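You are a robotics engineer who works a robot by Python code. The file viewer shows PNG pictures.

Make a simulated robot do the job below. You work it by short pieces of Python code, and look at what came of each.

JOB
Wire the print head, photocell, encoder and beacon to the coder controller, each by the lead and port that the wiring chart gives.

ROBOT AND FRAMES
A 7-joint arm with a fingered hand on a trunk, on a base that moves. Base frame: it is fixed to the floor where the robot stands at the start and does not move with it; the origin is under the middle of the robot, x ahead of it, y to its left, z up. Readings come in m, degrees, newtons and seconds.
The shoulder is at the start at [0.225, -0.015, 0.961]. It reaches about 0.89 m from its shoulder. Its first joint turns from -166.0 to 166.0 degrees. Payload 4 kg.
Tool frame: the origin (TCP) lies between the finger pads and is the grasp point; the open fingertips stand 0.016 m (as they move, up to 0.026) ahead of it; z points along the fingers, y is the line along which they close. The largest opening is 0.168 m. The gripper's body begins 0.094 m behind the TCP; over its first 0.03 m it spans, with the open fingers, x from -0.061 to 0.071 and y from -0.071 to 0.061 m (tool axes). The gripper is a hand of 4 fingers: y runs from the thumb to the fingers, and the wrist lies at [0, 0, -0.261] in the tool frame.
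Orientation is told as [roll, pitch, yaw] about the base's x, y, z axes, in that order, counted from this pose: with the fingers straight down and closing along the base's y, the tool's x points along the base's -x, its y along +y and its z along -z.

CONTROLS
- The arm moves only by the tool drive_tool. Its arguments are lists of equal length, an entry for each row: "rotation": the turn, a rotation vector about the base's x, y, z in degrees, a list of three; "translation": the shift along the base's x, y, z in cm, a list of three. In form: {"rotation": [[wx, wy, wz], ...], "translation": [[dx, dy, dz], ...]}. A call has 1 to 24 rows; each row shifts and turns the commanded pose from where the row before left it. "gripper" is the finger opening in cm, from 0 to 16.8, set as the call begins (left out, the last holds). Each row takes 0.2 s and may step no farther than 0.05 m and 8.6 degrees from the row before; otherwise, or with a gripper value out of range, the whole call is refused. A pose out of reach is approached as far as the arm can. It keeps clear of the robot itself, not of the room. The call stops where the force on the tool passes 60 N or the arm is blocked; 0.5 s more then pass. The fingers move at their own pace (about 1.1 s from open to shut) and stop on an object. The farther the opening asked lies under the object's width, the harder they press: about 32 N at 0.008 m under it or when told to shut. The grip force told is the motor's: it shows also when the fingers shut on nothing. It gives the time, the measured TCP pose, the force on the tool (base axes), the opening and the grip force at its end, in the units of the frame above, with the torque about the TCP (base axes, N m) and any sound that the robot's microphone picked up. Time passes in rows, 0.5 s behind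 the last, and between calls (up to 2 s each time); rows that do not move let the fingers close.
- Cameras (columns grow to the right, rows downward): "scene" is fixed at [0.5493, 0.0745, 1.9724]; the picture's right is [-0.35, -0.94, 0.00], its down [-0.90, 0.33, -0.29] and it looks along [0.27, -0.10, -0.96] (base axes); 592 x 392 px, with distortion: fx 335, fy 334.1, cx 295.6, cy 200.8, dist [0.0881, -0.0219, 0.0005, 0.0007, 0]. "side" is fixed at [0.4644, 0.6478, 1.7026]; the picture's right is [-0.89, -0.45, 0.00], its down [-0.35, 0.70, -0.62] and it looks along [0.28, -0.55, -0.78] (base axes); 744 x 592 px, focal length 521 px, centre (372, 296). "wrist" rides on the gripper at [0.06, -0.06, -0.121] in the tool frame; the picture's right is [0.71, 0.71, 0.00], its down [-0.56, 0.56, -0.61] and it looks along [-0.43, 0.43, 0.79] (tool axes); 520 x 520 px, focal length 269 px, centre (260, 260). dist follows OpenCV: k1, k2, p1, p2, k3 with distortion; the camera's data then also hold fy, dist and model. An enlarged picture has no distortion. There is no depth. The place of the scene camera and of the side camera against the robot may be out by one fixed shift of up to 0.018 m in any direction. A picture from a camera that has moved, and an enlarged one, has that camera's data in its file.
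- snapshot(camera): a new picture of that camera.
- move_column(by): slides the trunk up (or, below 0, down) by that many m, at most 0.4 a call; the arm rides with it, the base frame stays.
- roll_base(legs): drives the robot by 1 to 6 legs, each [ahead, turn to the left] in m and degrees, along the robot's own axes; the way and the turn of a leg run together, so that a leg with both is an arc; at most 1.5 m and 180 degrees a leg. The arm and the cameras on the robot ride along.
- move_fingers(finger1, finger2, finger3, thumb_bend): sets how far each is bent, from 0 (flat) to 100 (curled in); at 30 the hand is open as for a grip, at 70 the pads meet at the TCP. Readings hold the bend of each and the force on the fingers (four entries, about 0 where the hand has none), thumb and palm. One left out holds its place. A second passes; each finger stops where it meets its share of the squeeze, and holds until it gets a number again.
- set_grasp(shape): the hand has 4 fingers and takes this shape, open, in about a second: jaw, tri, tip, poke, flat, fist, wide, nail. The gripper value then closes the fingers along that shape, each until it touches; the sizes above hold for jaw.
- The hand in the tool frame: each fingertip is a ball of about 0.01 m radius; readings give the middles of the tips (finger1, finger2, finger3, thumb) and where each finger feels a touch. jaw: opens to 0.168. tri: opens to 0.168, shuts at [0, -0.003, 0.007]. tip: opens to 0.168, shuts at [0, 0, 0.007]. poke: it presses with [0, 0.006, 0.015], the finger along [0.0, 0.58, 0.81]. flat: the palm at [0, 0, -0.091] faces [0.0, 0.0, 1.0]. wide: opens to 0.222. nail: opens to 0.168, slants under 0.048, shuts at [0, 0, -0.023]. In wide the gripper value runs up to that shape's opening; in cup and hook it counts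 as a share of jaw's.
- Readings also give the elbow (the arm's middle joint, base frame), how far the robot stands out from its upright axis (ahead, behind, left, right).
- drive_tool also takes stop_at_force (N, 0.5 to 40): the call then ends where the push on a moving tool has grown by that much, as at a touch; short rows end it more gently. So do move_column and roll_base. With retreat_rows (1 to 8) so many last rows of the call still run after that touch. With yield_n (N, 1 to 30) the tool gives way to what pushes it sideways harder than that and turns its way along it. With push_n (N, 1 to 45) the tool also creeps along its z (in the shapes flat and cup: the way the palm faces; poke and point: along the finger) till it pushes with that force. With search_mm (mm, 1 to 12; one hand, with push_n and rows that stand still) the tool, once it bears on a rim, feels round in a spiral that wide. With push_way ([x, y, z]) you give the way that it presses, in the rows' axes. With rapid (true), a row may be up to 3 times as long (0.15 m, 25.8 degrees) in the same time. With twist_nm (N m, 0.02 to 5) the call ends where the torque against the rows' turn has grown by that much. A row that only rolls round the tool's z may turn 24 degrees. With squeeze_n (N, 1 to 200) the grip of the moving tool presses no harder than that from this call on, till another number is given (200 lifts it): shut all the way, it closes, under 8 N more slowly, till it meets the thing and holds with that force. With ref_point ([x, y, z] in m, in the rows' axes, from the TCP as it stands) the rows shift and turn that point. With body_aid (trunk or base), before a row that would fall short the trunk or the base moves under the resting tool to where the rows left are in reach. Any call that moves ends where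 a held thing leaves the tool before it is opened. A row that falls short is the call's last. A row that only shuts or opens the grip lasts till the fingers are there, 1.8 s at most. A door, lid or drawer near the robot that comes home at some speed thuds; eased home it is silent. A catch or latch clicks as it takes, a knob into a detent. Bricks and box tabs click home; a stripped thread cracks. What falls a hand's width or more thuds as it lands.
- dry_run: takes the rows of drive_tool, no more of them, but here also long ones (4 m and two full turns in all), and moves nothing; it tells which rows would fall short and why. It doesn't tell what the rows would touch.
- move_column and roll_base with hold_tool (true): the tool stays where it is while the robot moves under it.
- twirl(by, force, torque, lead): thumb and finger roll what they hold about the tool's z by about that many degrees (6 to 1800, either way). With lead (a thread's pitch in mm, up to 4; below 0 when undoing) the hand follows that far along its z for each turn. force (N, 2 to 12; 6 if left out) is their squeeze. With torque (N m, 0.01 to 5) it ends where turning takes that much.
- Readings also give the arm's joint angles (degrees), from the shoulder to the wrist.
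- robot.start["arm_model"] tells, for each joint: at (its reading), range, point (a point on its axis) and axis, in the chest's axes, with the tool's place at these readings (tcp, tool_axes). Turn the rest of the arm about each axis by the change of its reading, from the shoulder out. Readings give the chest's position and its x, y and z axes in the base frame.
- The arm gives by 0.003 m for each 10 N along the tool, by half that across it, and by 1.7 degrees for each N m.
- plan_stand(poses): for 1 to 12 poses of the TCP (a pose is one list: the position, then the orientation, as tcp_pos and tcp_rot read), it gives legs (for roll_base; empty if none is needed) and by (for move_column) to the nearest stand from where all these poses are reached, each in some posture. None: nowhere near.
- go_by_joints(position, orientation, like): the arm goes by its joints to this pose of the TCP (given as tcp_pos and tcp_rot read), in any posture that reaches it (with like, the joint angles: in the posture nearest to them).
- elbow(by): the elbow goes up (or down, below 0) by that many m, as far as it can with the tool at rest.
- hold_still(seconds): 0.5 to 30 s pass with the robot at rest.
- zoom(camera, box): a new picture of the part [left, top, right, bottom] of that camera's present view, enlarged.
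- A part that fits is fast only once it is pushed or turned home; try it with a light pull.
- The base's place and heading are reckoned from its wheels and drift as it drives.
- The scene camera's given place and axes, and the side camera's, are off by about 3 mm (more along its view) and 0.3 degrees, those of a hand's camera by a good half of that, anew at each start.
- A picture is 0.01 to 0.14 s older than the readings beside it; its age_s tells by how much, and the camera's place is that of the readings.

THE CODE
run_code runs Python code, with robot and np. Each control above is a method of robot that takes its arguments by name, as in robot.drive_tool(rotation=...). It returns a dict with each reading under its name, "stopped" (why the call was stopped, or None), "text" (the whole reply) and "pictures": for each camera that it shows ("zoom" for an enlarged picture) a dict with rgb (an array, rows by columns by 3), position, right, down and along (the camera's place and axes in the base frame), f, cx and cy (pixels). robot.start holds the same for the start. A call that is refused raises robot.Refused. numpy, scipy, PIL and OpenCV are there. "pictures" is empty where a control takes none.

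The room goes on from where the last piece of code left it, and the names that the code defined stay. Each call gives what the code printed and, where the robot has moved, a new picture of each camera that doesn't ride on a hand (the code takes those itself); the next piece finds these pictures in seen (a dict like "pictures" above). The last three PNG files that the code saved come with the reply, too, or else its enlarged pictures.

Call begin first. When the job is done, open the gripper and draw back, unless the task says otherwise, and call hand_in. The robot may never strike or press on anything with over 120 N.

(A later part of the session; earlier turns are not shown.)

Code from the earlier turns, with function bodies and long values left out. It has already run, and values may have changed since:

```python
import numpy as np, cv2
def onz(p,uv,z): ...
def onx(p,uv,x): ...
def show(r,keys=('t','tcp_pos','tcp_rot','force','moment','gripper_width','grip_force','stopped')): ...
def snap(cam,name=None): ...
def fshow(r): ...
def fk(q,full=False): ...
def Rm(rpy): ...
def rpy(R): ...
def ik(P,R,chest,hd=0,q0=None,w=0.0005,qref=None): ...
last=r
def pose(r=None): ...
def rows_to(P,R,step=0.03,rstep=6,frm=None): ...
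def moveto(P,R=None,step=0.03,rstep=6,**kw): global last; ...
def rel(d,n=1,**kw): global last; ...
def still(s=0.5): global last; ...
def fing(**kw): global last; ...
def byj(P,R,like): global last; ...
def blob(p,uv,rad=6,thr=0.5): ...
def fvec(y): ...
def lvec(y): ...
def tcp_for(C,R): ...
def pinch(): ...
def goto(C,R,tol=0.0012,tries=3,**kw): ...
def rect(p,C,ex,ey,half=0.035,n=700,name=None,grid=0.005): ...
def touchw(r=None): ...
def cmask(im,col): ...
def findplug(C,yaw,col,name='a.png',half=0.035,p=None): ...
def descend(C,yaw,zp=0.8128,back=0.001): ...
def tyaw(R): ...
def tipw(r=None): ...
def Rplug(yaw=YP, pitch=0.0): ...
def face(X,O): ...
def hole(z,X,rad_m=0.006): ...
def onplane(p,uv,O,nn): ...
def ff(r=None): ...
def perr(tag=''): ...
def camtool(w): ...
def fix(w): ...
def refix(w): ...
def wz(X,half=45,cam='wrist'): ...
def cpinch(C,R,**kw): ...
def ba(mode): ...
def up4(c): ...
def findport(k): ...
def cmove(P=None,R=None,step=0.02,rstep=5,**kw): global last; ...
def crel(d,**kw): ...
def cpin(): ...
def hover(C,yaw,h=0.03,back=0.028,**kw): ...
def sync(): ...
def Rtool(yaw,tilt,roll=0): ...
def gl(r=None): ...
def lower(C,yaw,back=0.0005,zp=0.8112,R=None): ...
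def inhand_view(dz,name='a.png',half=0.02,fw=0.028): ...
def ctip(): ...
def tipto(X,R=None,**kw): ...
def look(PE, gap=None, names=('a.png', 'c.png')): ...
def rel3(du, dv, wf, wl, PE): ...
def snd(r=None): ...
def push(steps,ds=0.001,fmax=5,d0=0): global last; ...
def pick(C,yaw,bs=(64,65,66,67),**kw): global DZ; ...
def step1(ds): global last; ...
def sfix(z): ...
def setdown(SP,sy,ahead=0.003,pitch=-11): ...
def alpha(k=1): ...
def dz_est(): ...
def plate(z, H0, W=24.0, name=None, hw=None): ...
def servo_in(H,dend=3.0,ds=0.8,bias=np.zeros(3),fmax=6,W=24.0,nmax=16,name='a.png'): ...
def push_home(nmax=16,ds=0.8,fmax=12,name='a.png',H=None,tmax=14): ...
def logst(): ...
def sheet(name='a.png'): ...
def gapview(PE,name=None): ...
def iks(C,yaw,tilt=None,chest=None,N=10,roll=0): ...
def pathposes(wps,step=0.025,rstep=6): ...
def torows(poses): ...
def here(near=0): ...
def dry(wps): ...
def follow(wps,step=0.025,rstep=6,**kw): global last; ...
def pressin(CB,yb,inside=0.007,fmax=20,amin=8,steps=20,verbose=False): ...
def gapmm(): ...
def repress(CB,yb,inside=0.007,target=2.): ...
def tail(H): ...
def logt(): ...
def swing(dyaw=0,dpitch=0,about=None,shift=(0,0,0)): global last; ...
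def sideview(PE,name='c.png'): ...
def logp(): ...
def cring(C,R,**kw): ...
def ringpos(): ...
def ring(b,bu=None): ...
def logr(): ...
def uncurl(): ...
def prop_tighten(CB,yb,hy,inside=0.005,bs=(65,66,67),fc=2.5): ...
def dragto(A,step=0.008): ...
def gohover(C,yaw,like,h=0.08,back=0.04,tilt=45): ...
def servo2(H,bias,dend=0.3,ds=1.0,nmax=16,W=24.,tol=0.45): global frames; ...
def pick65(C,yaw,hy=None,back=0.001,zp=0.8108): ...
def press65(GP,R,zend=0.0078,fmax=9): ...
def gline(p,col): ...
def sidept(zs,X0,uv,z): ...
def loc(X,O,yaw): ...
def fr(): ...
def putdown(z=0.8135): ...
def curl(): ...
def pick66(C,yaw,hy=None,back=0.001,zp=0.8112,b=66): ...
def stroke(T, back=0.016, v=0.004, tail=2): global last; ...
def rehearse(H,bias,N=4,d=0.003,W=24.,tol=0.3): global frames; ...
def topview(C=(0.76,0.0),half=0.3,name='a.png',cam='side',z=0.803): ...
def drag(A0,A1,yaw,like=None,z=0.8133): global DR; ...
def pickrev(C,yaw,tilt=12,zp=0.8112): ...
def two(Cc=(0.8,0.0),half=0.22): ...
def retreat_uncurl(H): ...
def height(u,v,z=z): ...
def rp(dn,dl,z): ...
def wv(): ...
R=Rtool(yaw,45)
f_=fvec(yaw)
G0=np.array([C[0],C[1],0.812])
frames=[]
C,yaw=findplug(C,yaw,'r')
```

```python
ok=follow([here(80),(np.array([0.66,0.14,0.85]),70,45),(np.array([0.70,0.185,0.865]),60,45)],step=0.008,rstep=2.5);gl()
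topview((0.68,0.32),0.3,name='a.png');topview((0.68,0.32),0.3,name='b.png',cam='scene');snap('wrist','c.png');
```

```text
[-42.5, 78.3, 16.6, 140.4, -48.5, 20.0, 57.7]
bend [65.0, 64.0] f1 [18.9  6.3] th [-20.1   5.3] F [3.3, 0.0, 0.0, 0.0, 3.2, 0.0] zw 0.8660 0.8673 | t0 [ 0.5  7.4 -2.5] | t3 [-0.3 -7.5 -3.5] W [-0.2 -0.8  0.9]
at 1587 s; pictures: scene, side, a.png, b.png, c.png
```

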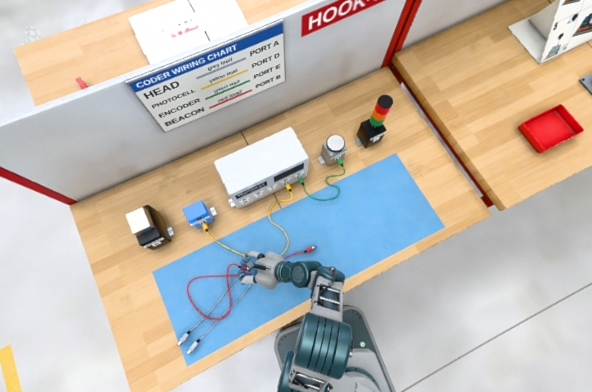

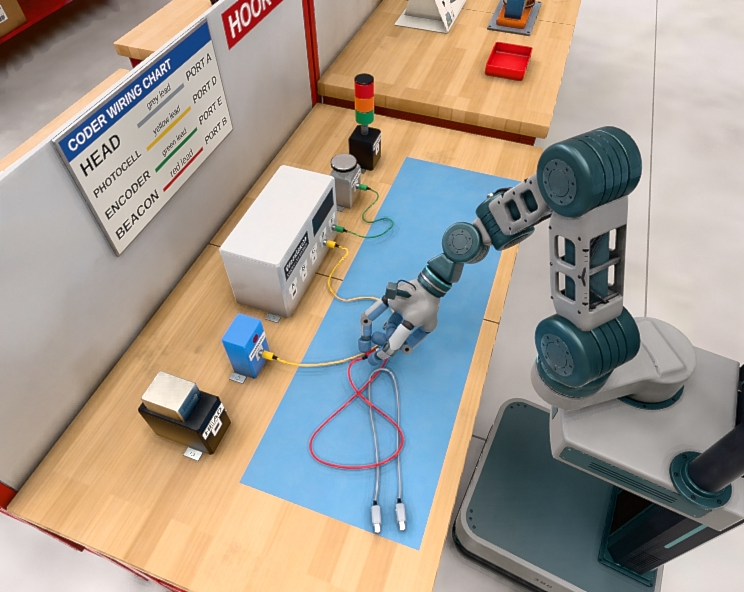

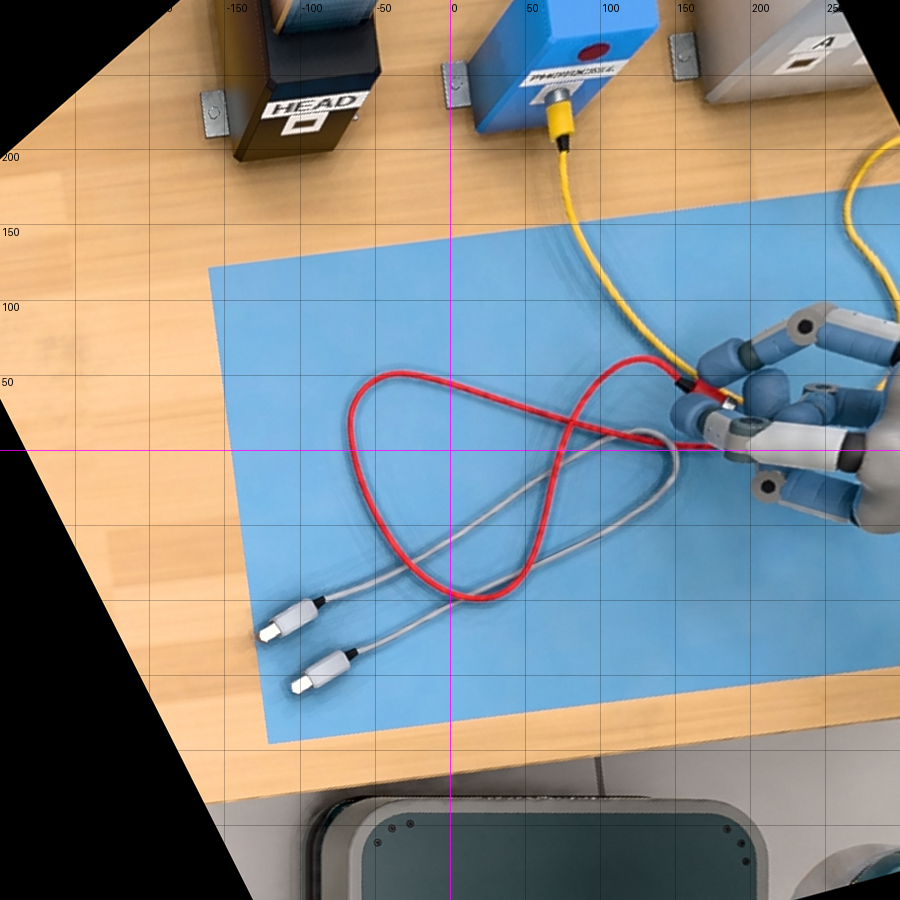

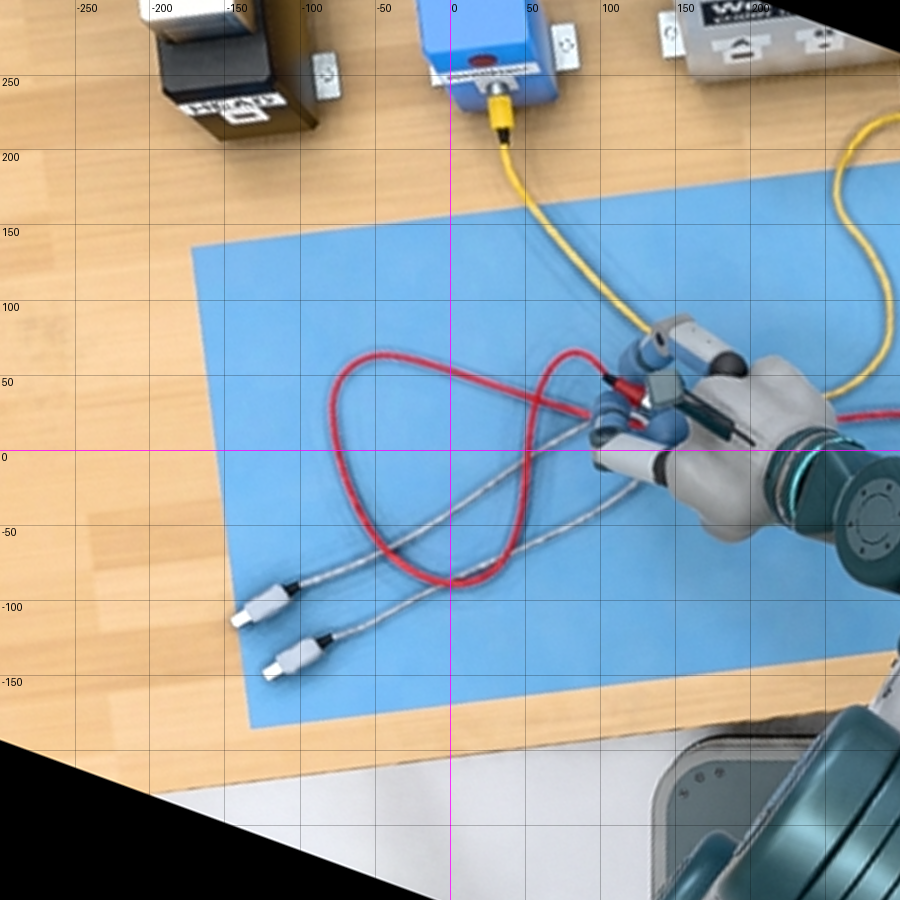

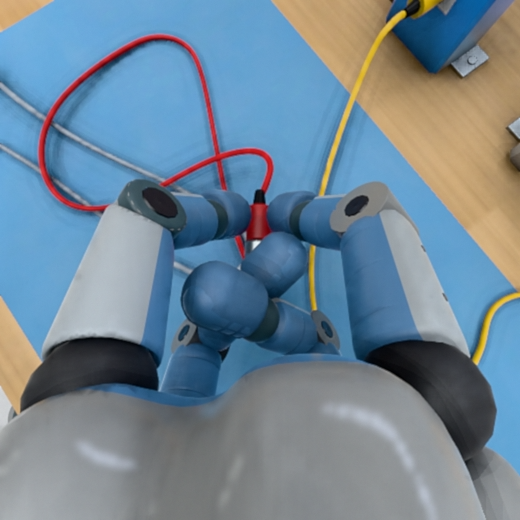

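```python
ok=follow([here(80),(np.array([0.755,0.23,0.865]),85,45),(np.array([0.79,0.30,0.86]),110,45),(np.array([0.795,0.34,0.85]),115,45)],step=0.008,rstep=2.5);gl()
topview((0.68,0.32),0.3,name='a.png');topview((0.68,0.32),0.3,name='b.png',cam='scene');snap('wrist','c.png');
```

```text
[-4.4, -4.7, 73.0, 38.7, -83.2, 46.7, 103.4]
bend [66.0, 64.0] f1 [18.9  6.3] th [-20.1   5.3] F [2.9, 0.0, 0.1, 0.1, 2.7, 0.0] zw 0.8512 0.8523 | t0 [ 0.1  6.9 -3.2] | t3 [-0.5 -6.9 -3.8] W [-0.2 -0.5 -0.4]
at 1594 s; pictures: scene, side, a.png, b.png, c.png
```

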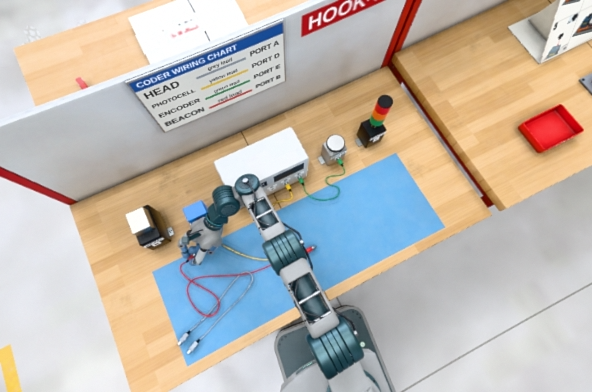

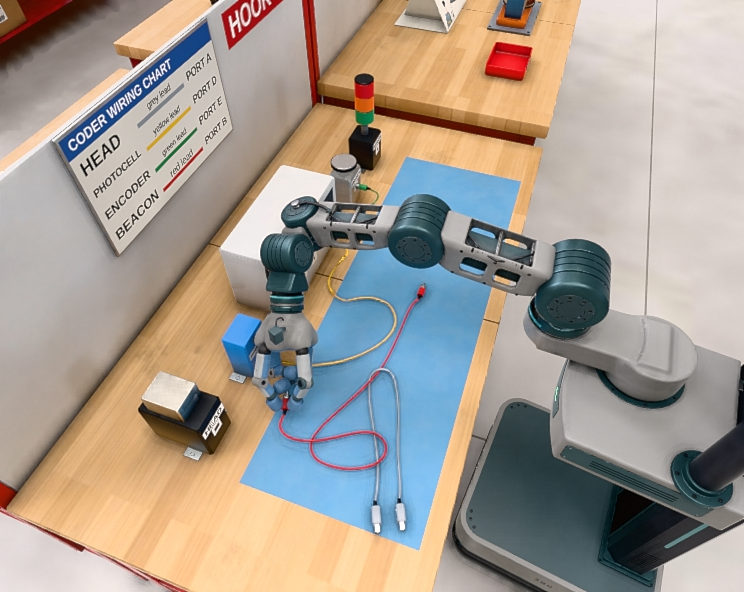

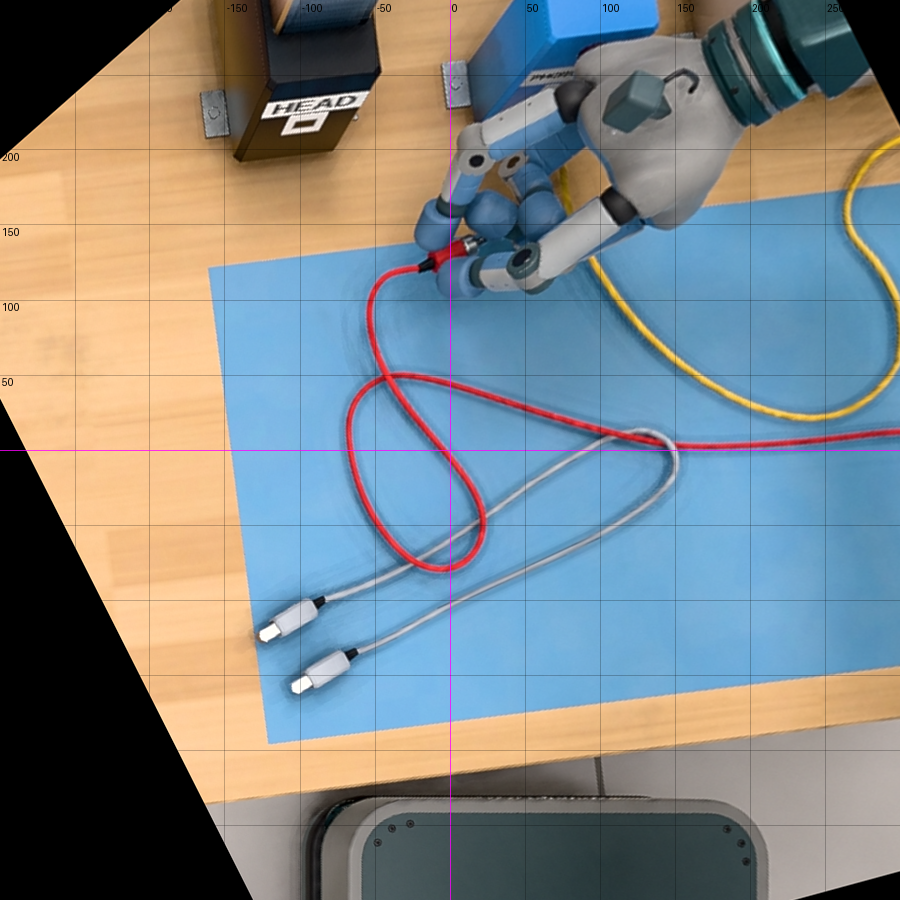

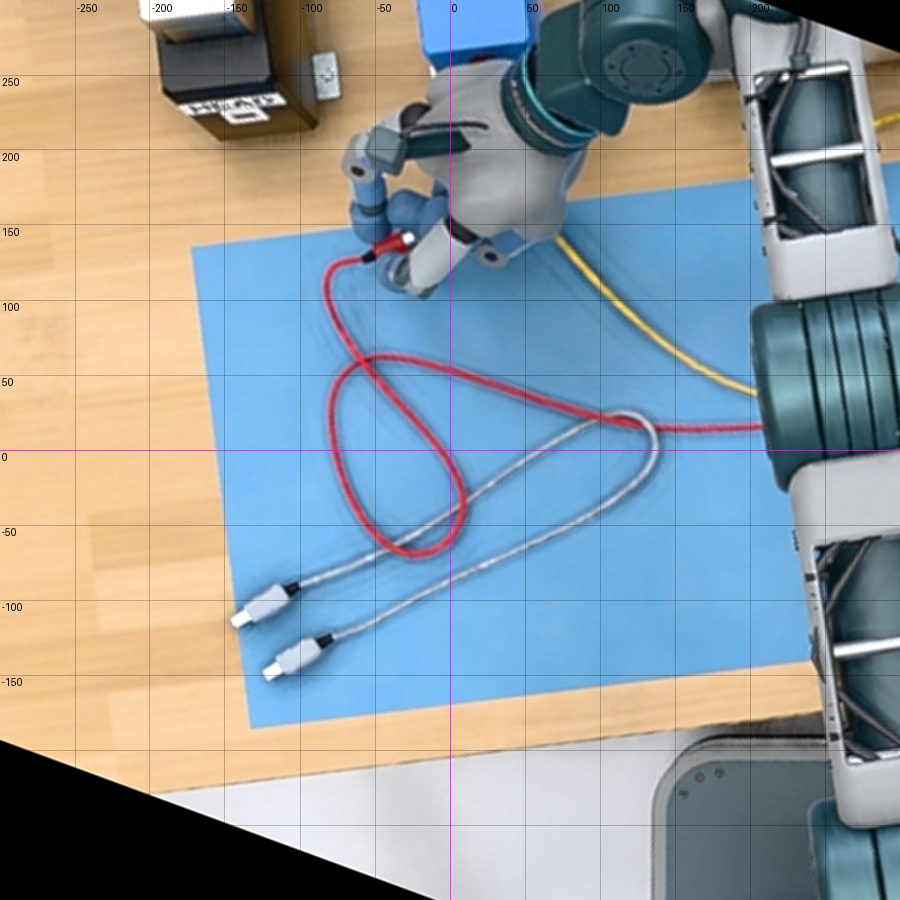

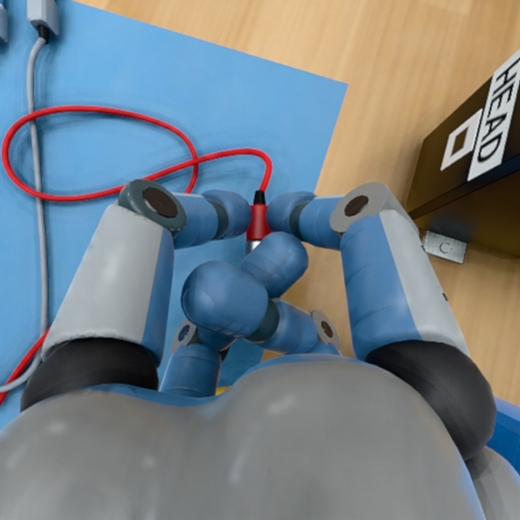

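```python
ok=follow([here(80),(np.array([0.785,0.37,0.85]),92,45),(np.array([0.778,0.39,0.825]),90,45)],step=0.008,rstep=2.5);gl()
putdown();crel([-0.02,-0.01,0.05])
R2pos=np.array([0.778,0.39,0.807])
G2=np.array([0.553,0.42,0.809])+0.025*lvec(120)-0.001*fvec(120)
gohover(G2,120,[-52,41,43,114,-50,29,50],h=0.07,back=0.035,tilt=45)
hover(G2,120,h=0.04,back=0.022)
z=wz(G2,75);rect(z,G2,-lvec(120),fvec(120),half=0.035,name='a.png')
topview((0.68,0.32),0.3,name='b.png');
```

```text
[27.0, -56.4, 55.6, 75.1, -40.2, 18.1, 98.0]
bend [66.0, 64.0] f1 [18.9  6.3] th [-20.1   5.3] F [2.6, 0.1, 0.0, 0.0, 2.5, 0.0] zw 0.8258 0.8270 | t0 [ 0.4  7.  -2.3] | t3 [-0.4 -8.2 -3.6] W [-0.1  0.9  0. ]
[-56.6, 55.6, 26.3, 122.9, -54.9, 40.9, 50.0] None
at 1606 s; pictures: scene, side, a.png, b.png
```

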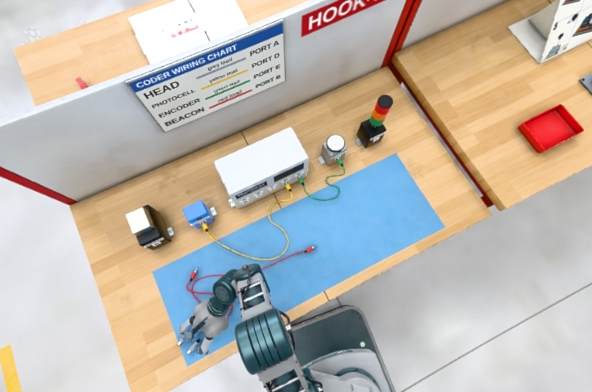

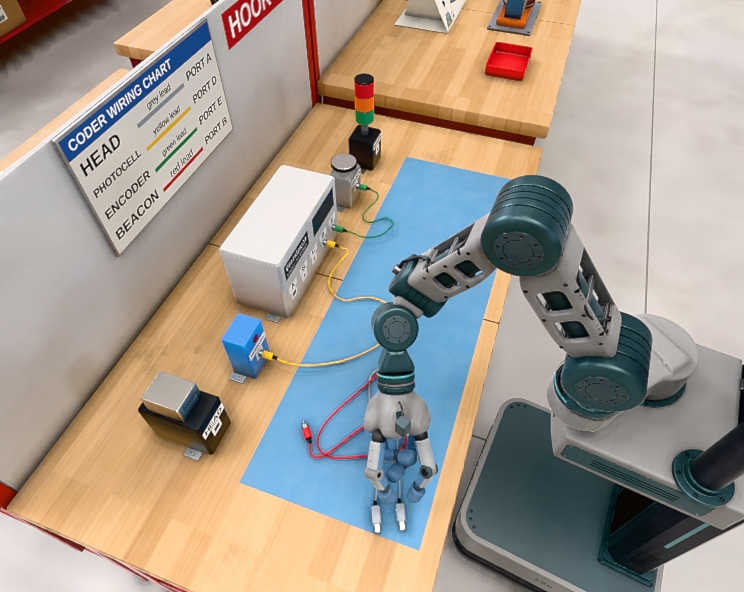

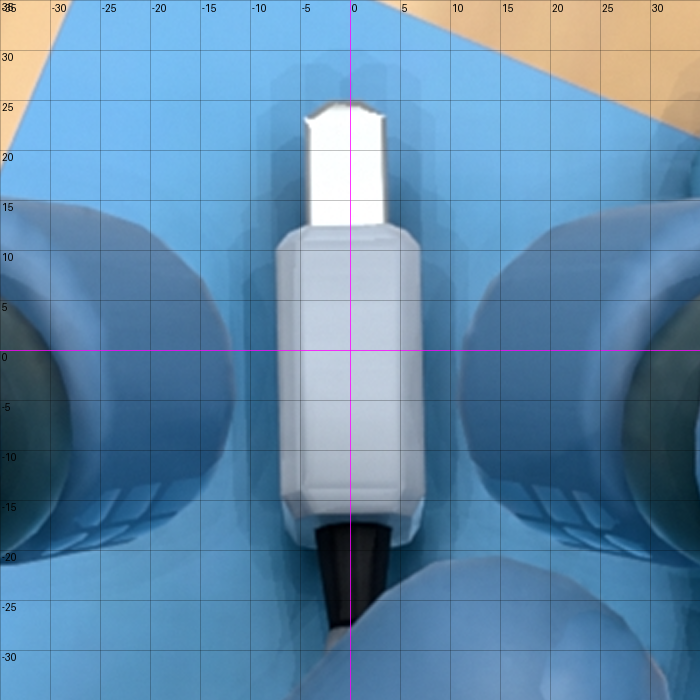

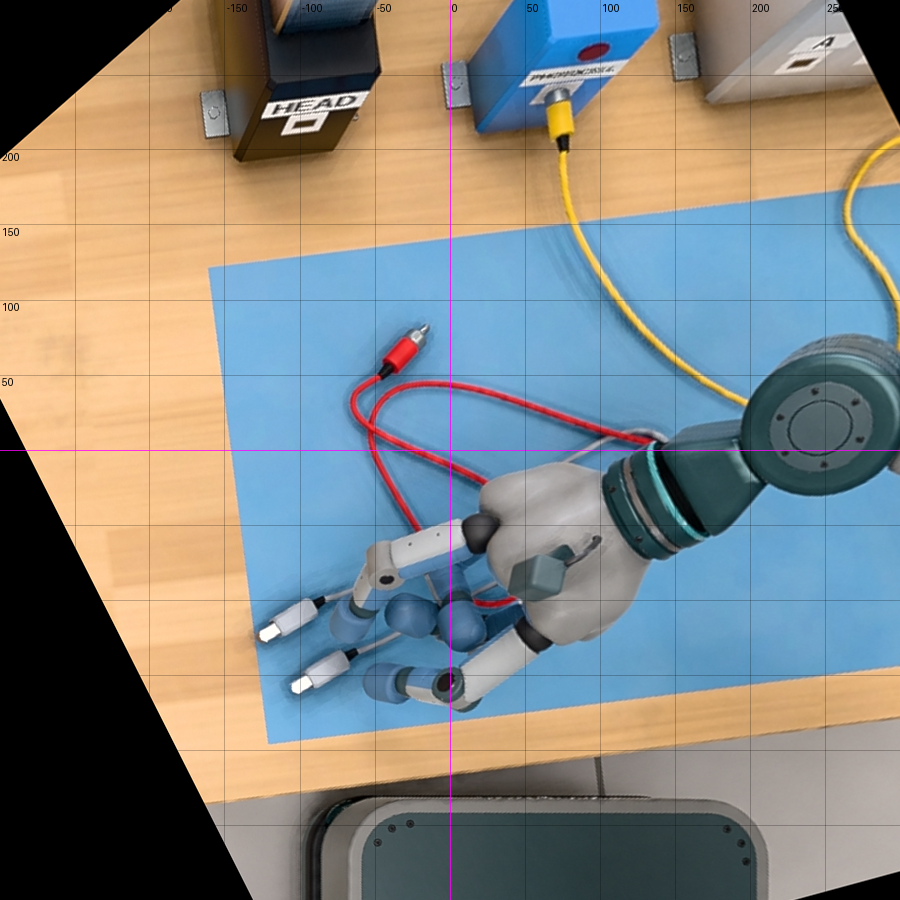

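```python
G2c=G2-0.0035*fvec(120)+0.0002*lvec(120)
W=[here(120),(np.array([0.545,0.36,0.85]),140,40),(np.array([0.56,0.25,0.87]),185,30),(np.array([0.58,0.12,0.87]),230,30),(np.array([0.64,0.0,0.86]),270,30),(np.array([0.72,-0.06,0.85]),300,35),(np.array([0.78,-0.07,0.83]),325,40)]
q=np.array(last['joint angles']);ch=np.array(last['chest position'])
ps=pathposes(W,0.03,12)
for i,(P,R) in enumerate(ps):
    q,e=ik(P,R,ch,0,q)
    if i%2==0 or e>0.001: print(i,np.round(P,2),np.round(q).astype(int),round(e,4))
r=dry(W)
```

```text
0 [0.55 0.36 0.85] [-60  56  34 115 -52  46  44] 0.0
2 [0.56 0.33 0.85] [-41  26  31 112 -49  57  35] 0.0
4 [0.57 0.28 0.86] [-17  -9  29 108 -44  65  25] 0.0
6 [0.58 0.23 0.87] [ -6 -27  27 106 -34  73   4] 0.0
8 [0.59 0.18 0.87] [ -1 -37  24 109 -13  76 -26] 0.0
10 [0.59 0.13 0.87] [  6 -52  22 112   9  75 -57] 0.0
12 [0.61 0.09 0.87] [ 14 -64  23 114  26  71 -84] 0.0
14 [0.63 0.04 0.86] [  24  -75   22  116   35   63 -105] 0.0
16 [0.66 0.   0.86] [  31  -80   23  119   40   53 -123] 0.0
18 [ 0.69 -0.03  0.85] [  36  -83   24  121   43   42 -138] 0.0
20 [ 0.73 -0.05  0.84] [  41  -85   26  123   42   27 -151] 0.0
22 [ 0.77 -0.06  0.83] [  47  -86   28  125   39   10 -164] 0.0
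every row is in reach
fingertips at the last pose, as now bent (base frame): [[0.772, -0.087, 0.833], [0.759, -0.034, 0.879], [0.755, -0.067, 0.853], [0.793, -0.057, 0.833]]
at 1606 s; pictures: scene, side
```

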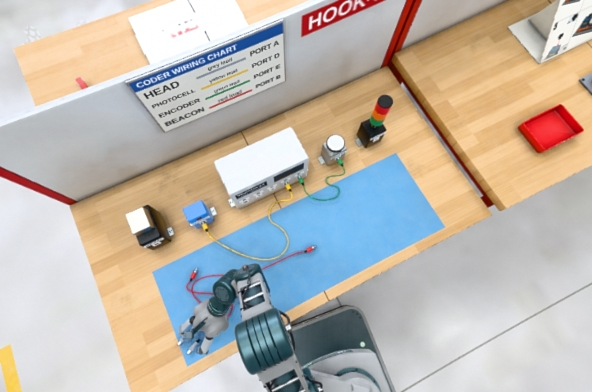

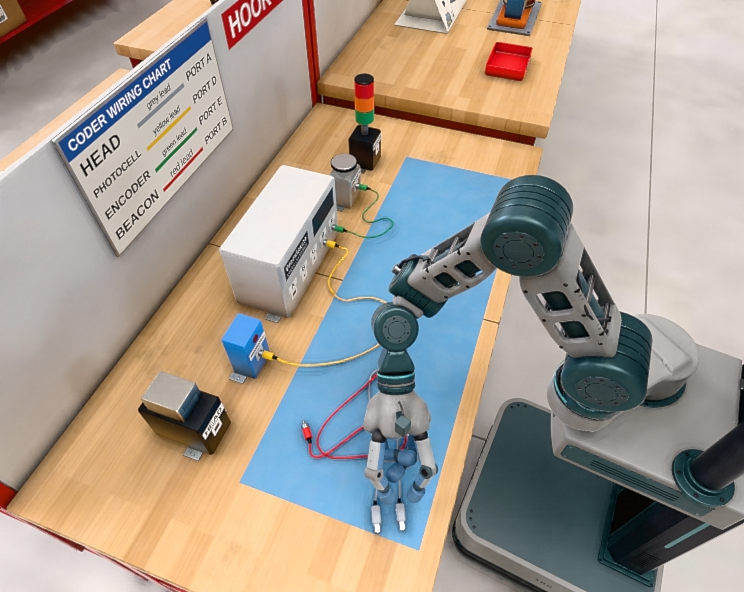

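```python
W1=[(np.array([0.532,0.395,0.845]),145,40),(np.array([0.53,0.36,0.86]),195,30),(np.array([0.535,0.29,0.865]),245,30)]
W2=[(np.array([0.55,0.18,0.865]),272,30),(np.array([0.60,0.06,0.86]),292,30)]
W3=[(np.array([0.68,-0.02,0.855]),308,35),(np.array([0.775,-0.07,0.835]),322,40)]
W=[here(120)]+W1+W2+W3
q=np.array(last['joint angles']);ps=pathposes(W,0.03,12)
for i,(P,R) in enumerate(ps):
    q,e=ik(P,R,ch,0,q)
    if i%3==0 or e>0.001: print(i,np.round(P,2),np.round(q).astype(int),round(e,4))
r=dry(W)
lower(G2c,120,back=0.0,zp=0.812)
for b in (64,65): fing(finger1=b,thumb_bend=b);gl()
snap('wrist','b.png');
```

```text
0 [0.55 0.38 0.84] [-62  56  34 115 -53  44  46] 0.0
3 [0.55 0.38 0.84] [-36  10  36 105 -52  53  44] 0.0
6 [0.55 0.37 0.86] [-41   8  38  94 -49  71  27] 0.0
9 [0.54 0.34 0.86] [-38  -7  34  95 -26  79 -11] 0.0
12 [0.54 0.3  0.86] [-51  -3  27 106  22  75 -75] 0.0
15 [0.55 0.22 0.86] [-10 -61  23 113  24  72 -80] 0.0
18 [0.57 0.15 0.86] [ 10 -83  20 119  32  65 -98] 0.0
21 [0.59 0.07 0.86] [  28  -97   18  124   36   55 -115] 0.0
24 [0.65 0.01 0.85] [  38  -99   20  127   42   42 -135] 0.0
27 [ 0.72 -0.03  0.84] [  44  -93   24  126   42   25 -151] 0.0
every row is in reach
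fingertips at the last pose, as now bent (base frame): [[0.766, -0.087, 0.838], [0.756, -0.034, 0.884], [0.75, -0.066, 0.858], [0.789, -0.058, 0.838]]
offset [0.3 0.7 0.2] [0.4 0.5 0.8]
bend [62.0, 62.0] f1 [25.7  7. ] th [-25.9   6.9] F [0.1, 0.0, 0.1, 0.0, 0.0, 0.0] zw 0.8156 0.8156 W [-0.2  0.2 -0.2]
bend [64.0, 64.0] f1 [21.7  6.8] th [-22.8   7. ] F [0.8, 0.0, 0.0, 0.1, 0.8, 0.1] zw 0.8139 0.8146 | t0 [ 1.1  8.3 -0.4] | t3 [-0.1 -8.6 -0.3] W [0.  0.2 0.5]
bend [65.0, 66.0] f1 [19.9  9.2] th [-20.5   7.3] F [6.9, 0.0, 0.0, 0.1, 7.3, 0.0] zw 0.8131 0.8144 | t0 [-0.8  6.7  0.1] | t3 [-0.1 -7.  -0.6] W [0.1 0.2 2.7]
at 1615 s; pictures: scene, side, b.png
```

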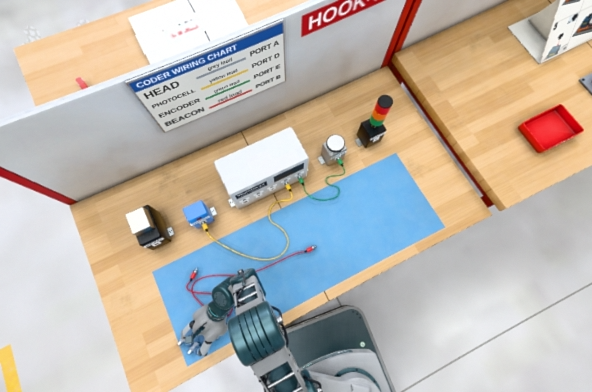

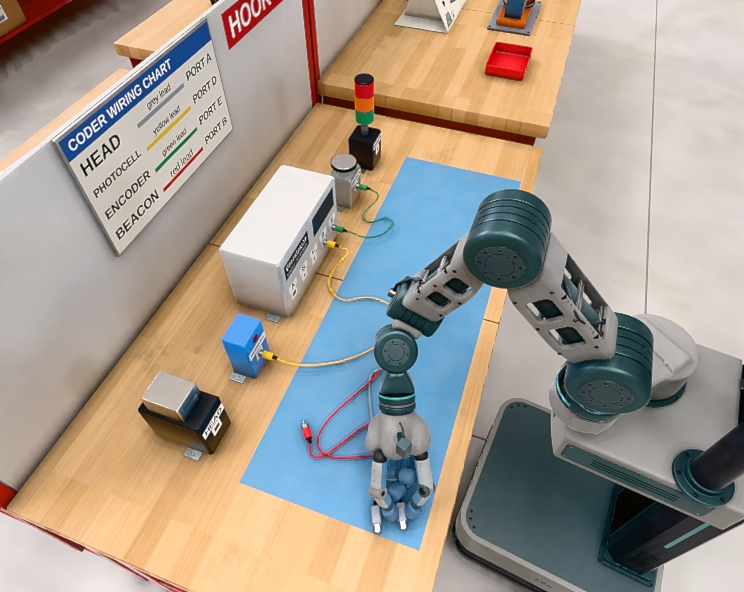

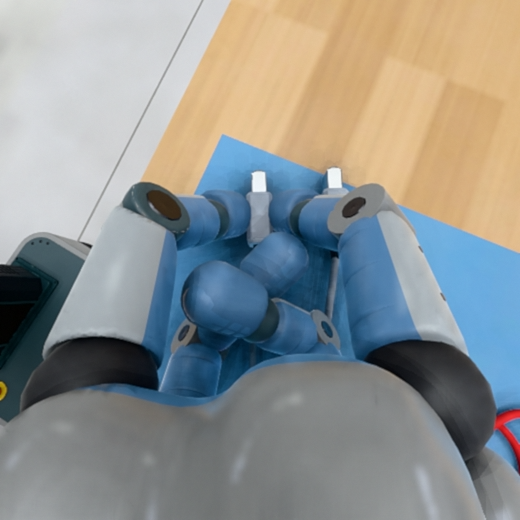

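```python
crel([0,0,0.012],step=0.004);gl()
ok=follow([here(120)]+W1,step=0.008,rstep=3);gl()
topview((0.64,0.27),0.3,name='a.png');topview((0.64,0.27),0.3,name='b.png',cam='scene');snap('wrist','c.png');
```

```text
bend [64.0, 66.0] f1 [19.9  9.2] th [-18.7   6.8] F [7.5, 0.1, 0.1, 0.0, 7.5, 0.1] zw 0.8222 0.8228 | t0 [-0.5  6.2  0.2] | t3 [ 1.1 -6.9 -0.7] W [1.1 0.4 0.6]
[-38.7, -20.0, 27.7, 104.7, 15.4, 77.1, -65.5]
bend [64.0, 66.0] f1 [21.2  7.6] th [-18.7   6.8] F [7.3, 0.1, 0.1, 0.0, 7.2, 0.0] zw 0.8669 0.8666 | t0 [-0.1  7.1 -0.8] | t3 [ 0.4 -7.   0.9] W [-0.5  0.6  0.4]
at 1625 s; pictures: scene, side, a.png, b.png, c.png
```

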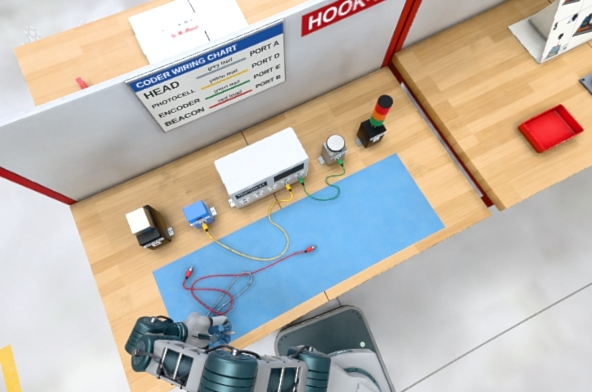

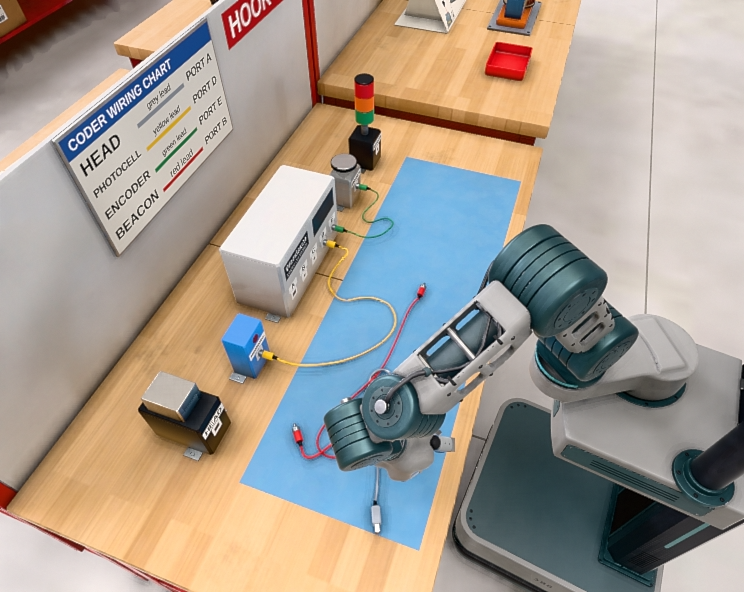

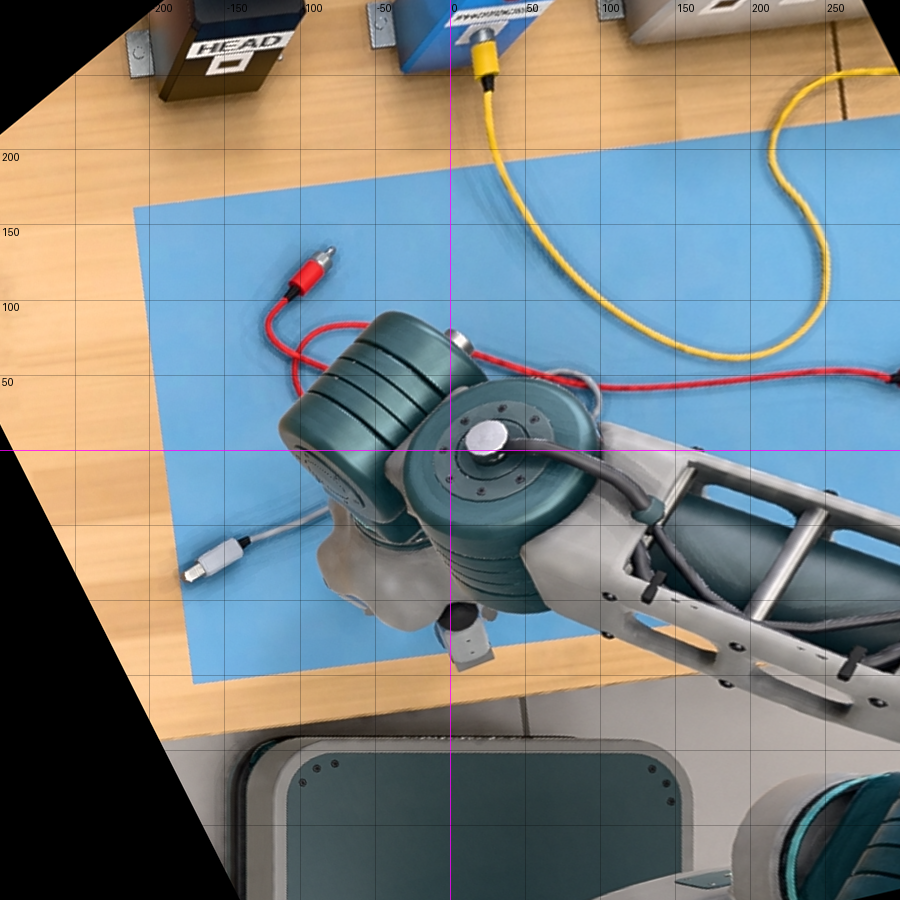

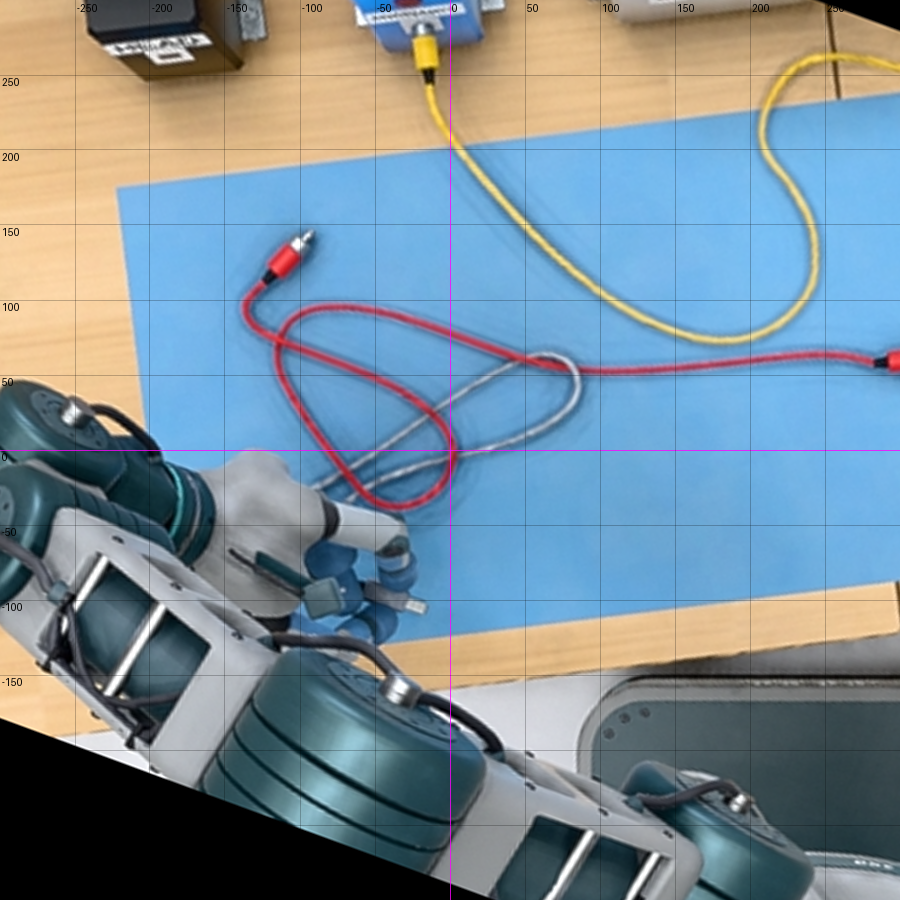

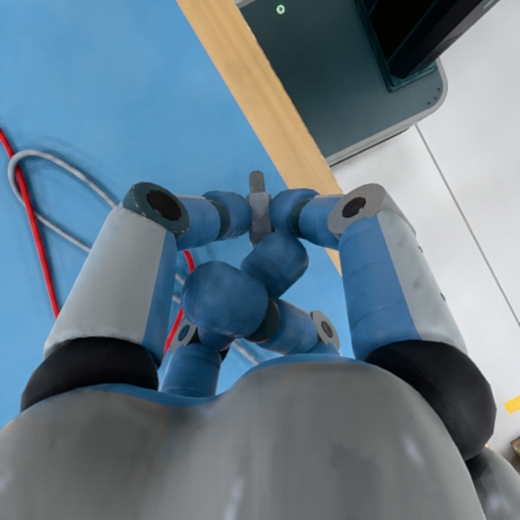

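```python
ok=follow([here(240),(np.array([0.505,0.24,0.87]),250,30),(np.array([0.50,0.16,0.87]),255,30)],step=0.008,rstep=3);gl()
topview((0.64,0.27),0.3,name='a.png');topview((0.64,0.27),0.3,name='b.png',cam='scene');snap('wrist','c.png');
```

```text
[-32.8, -26.9, 4.9, 138.0, 18.4, 65.0, -75.0]
bend [64.0, 66.0] f1 [21.2  7.6] th [-18.7   6.8] F [7.2, 0.0, 0.0, 0.0, 7.2, 0.0] zw 0.8689 0.8686 | t0 [ 0.3  6.7 -0.6] | t3 [-0.  -7.  -0.5] W [ 0.3  0.8 -0.3]
at 1629 s; pictures: scene, side, a.png, b.png, c.png
```

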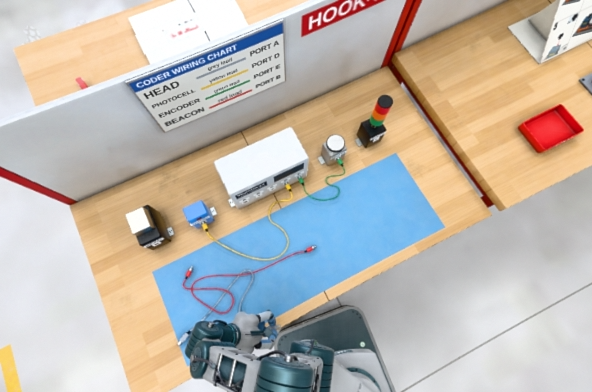

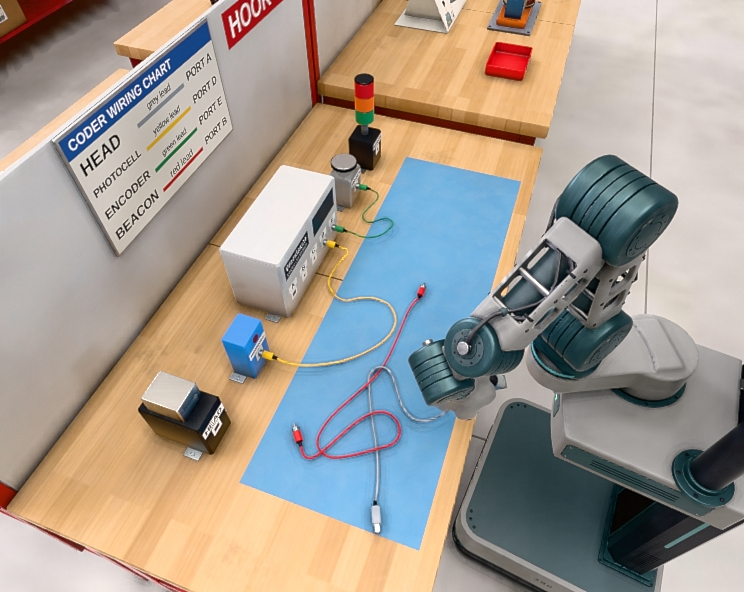

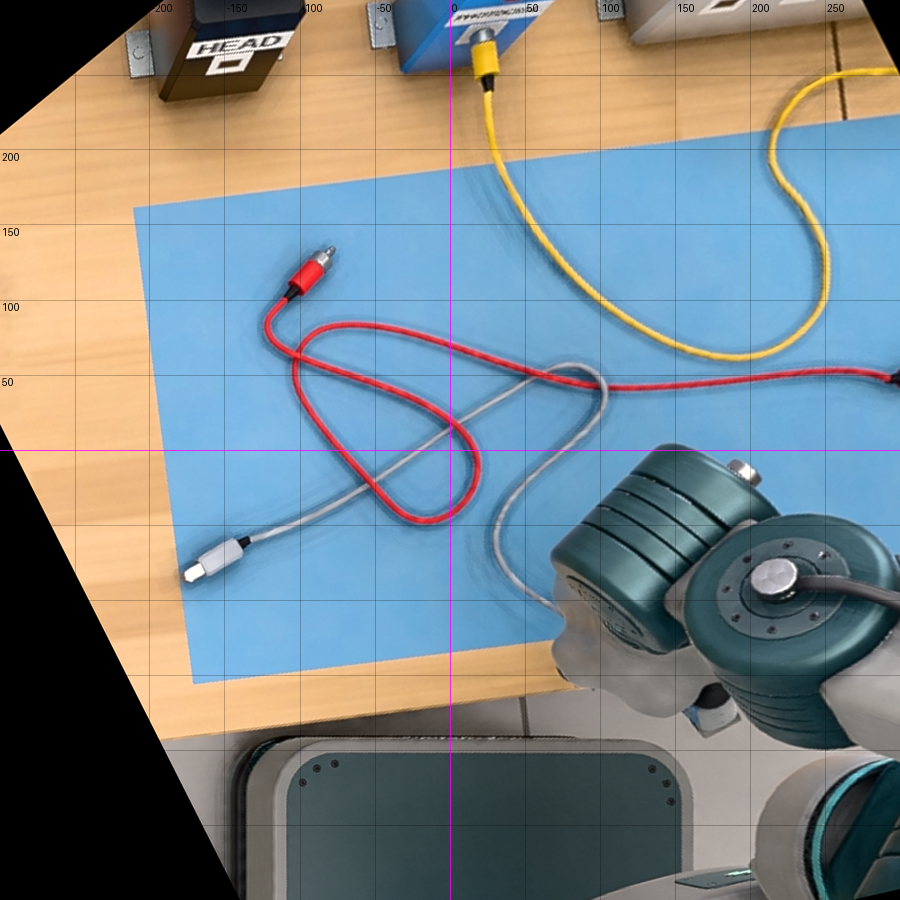

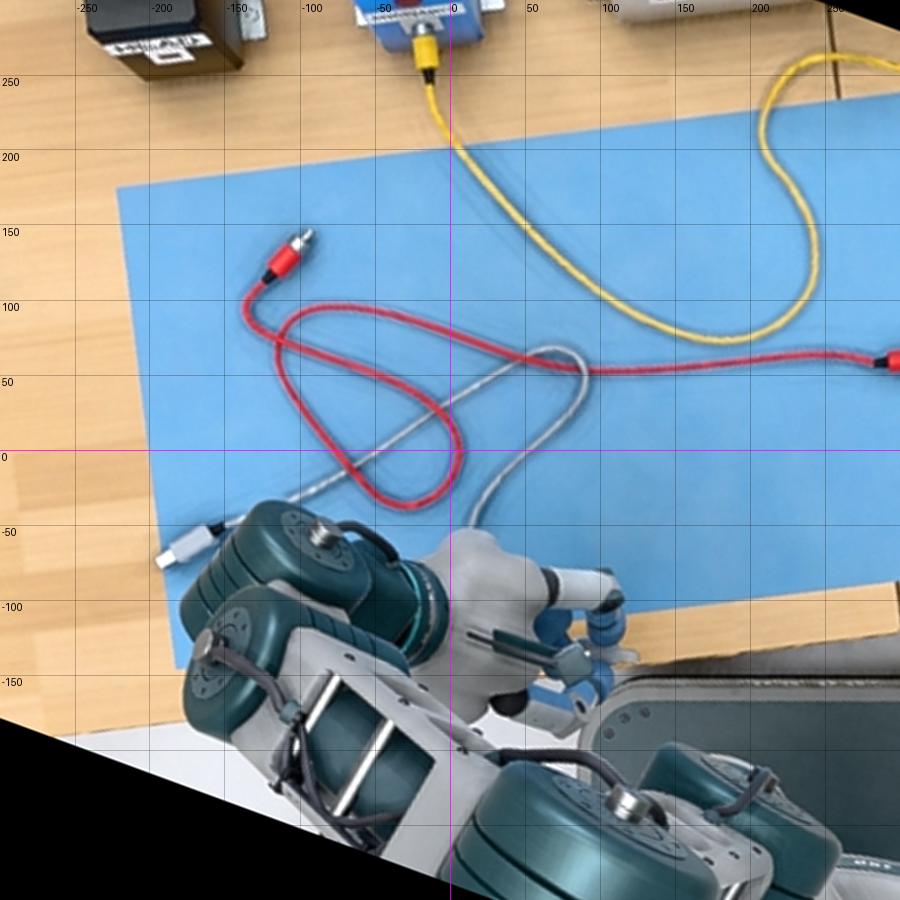

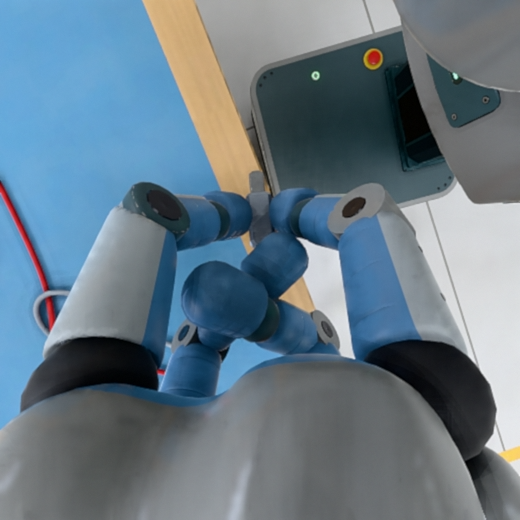

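```python
ok=follow([here(240),(np.array([0.56,0.05,0.875]),272,30),(np.array([0.63,-0.08,0.875]),288,30),(np.array([0.72,-0.13,0.875]),300,35)],step=0.009,rstep=3);gl()
topview((0.7,0.15),0.35,name='a.png');topview((0.7,0.15),0.35,name='b.png',cam='scene');snap('wrist','c.png');
```

```text
[38.1, -72.1, 13.7, 131.1, 41.5, 30.4, -153.9]
bend [64.0, 66.0] f1 [21.2  7.6] th [-18.7   6.8] F [7.0, 0.1, 0.0, 0.1, 7.2, 0.0] zw 0.8753 0.8748 | t0 [-0.6  8.1 -1. ] | t3 [ 0.  -6.9  0.2] W [-0.7 -0.4  0.1]
at 1639 s; pictures: scene, side, a.png, b.png, c.png
```

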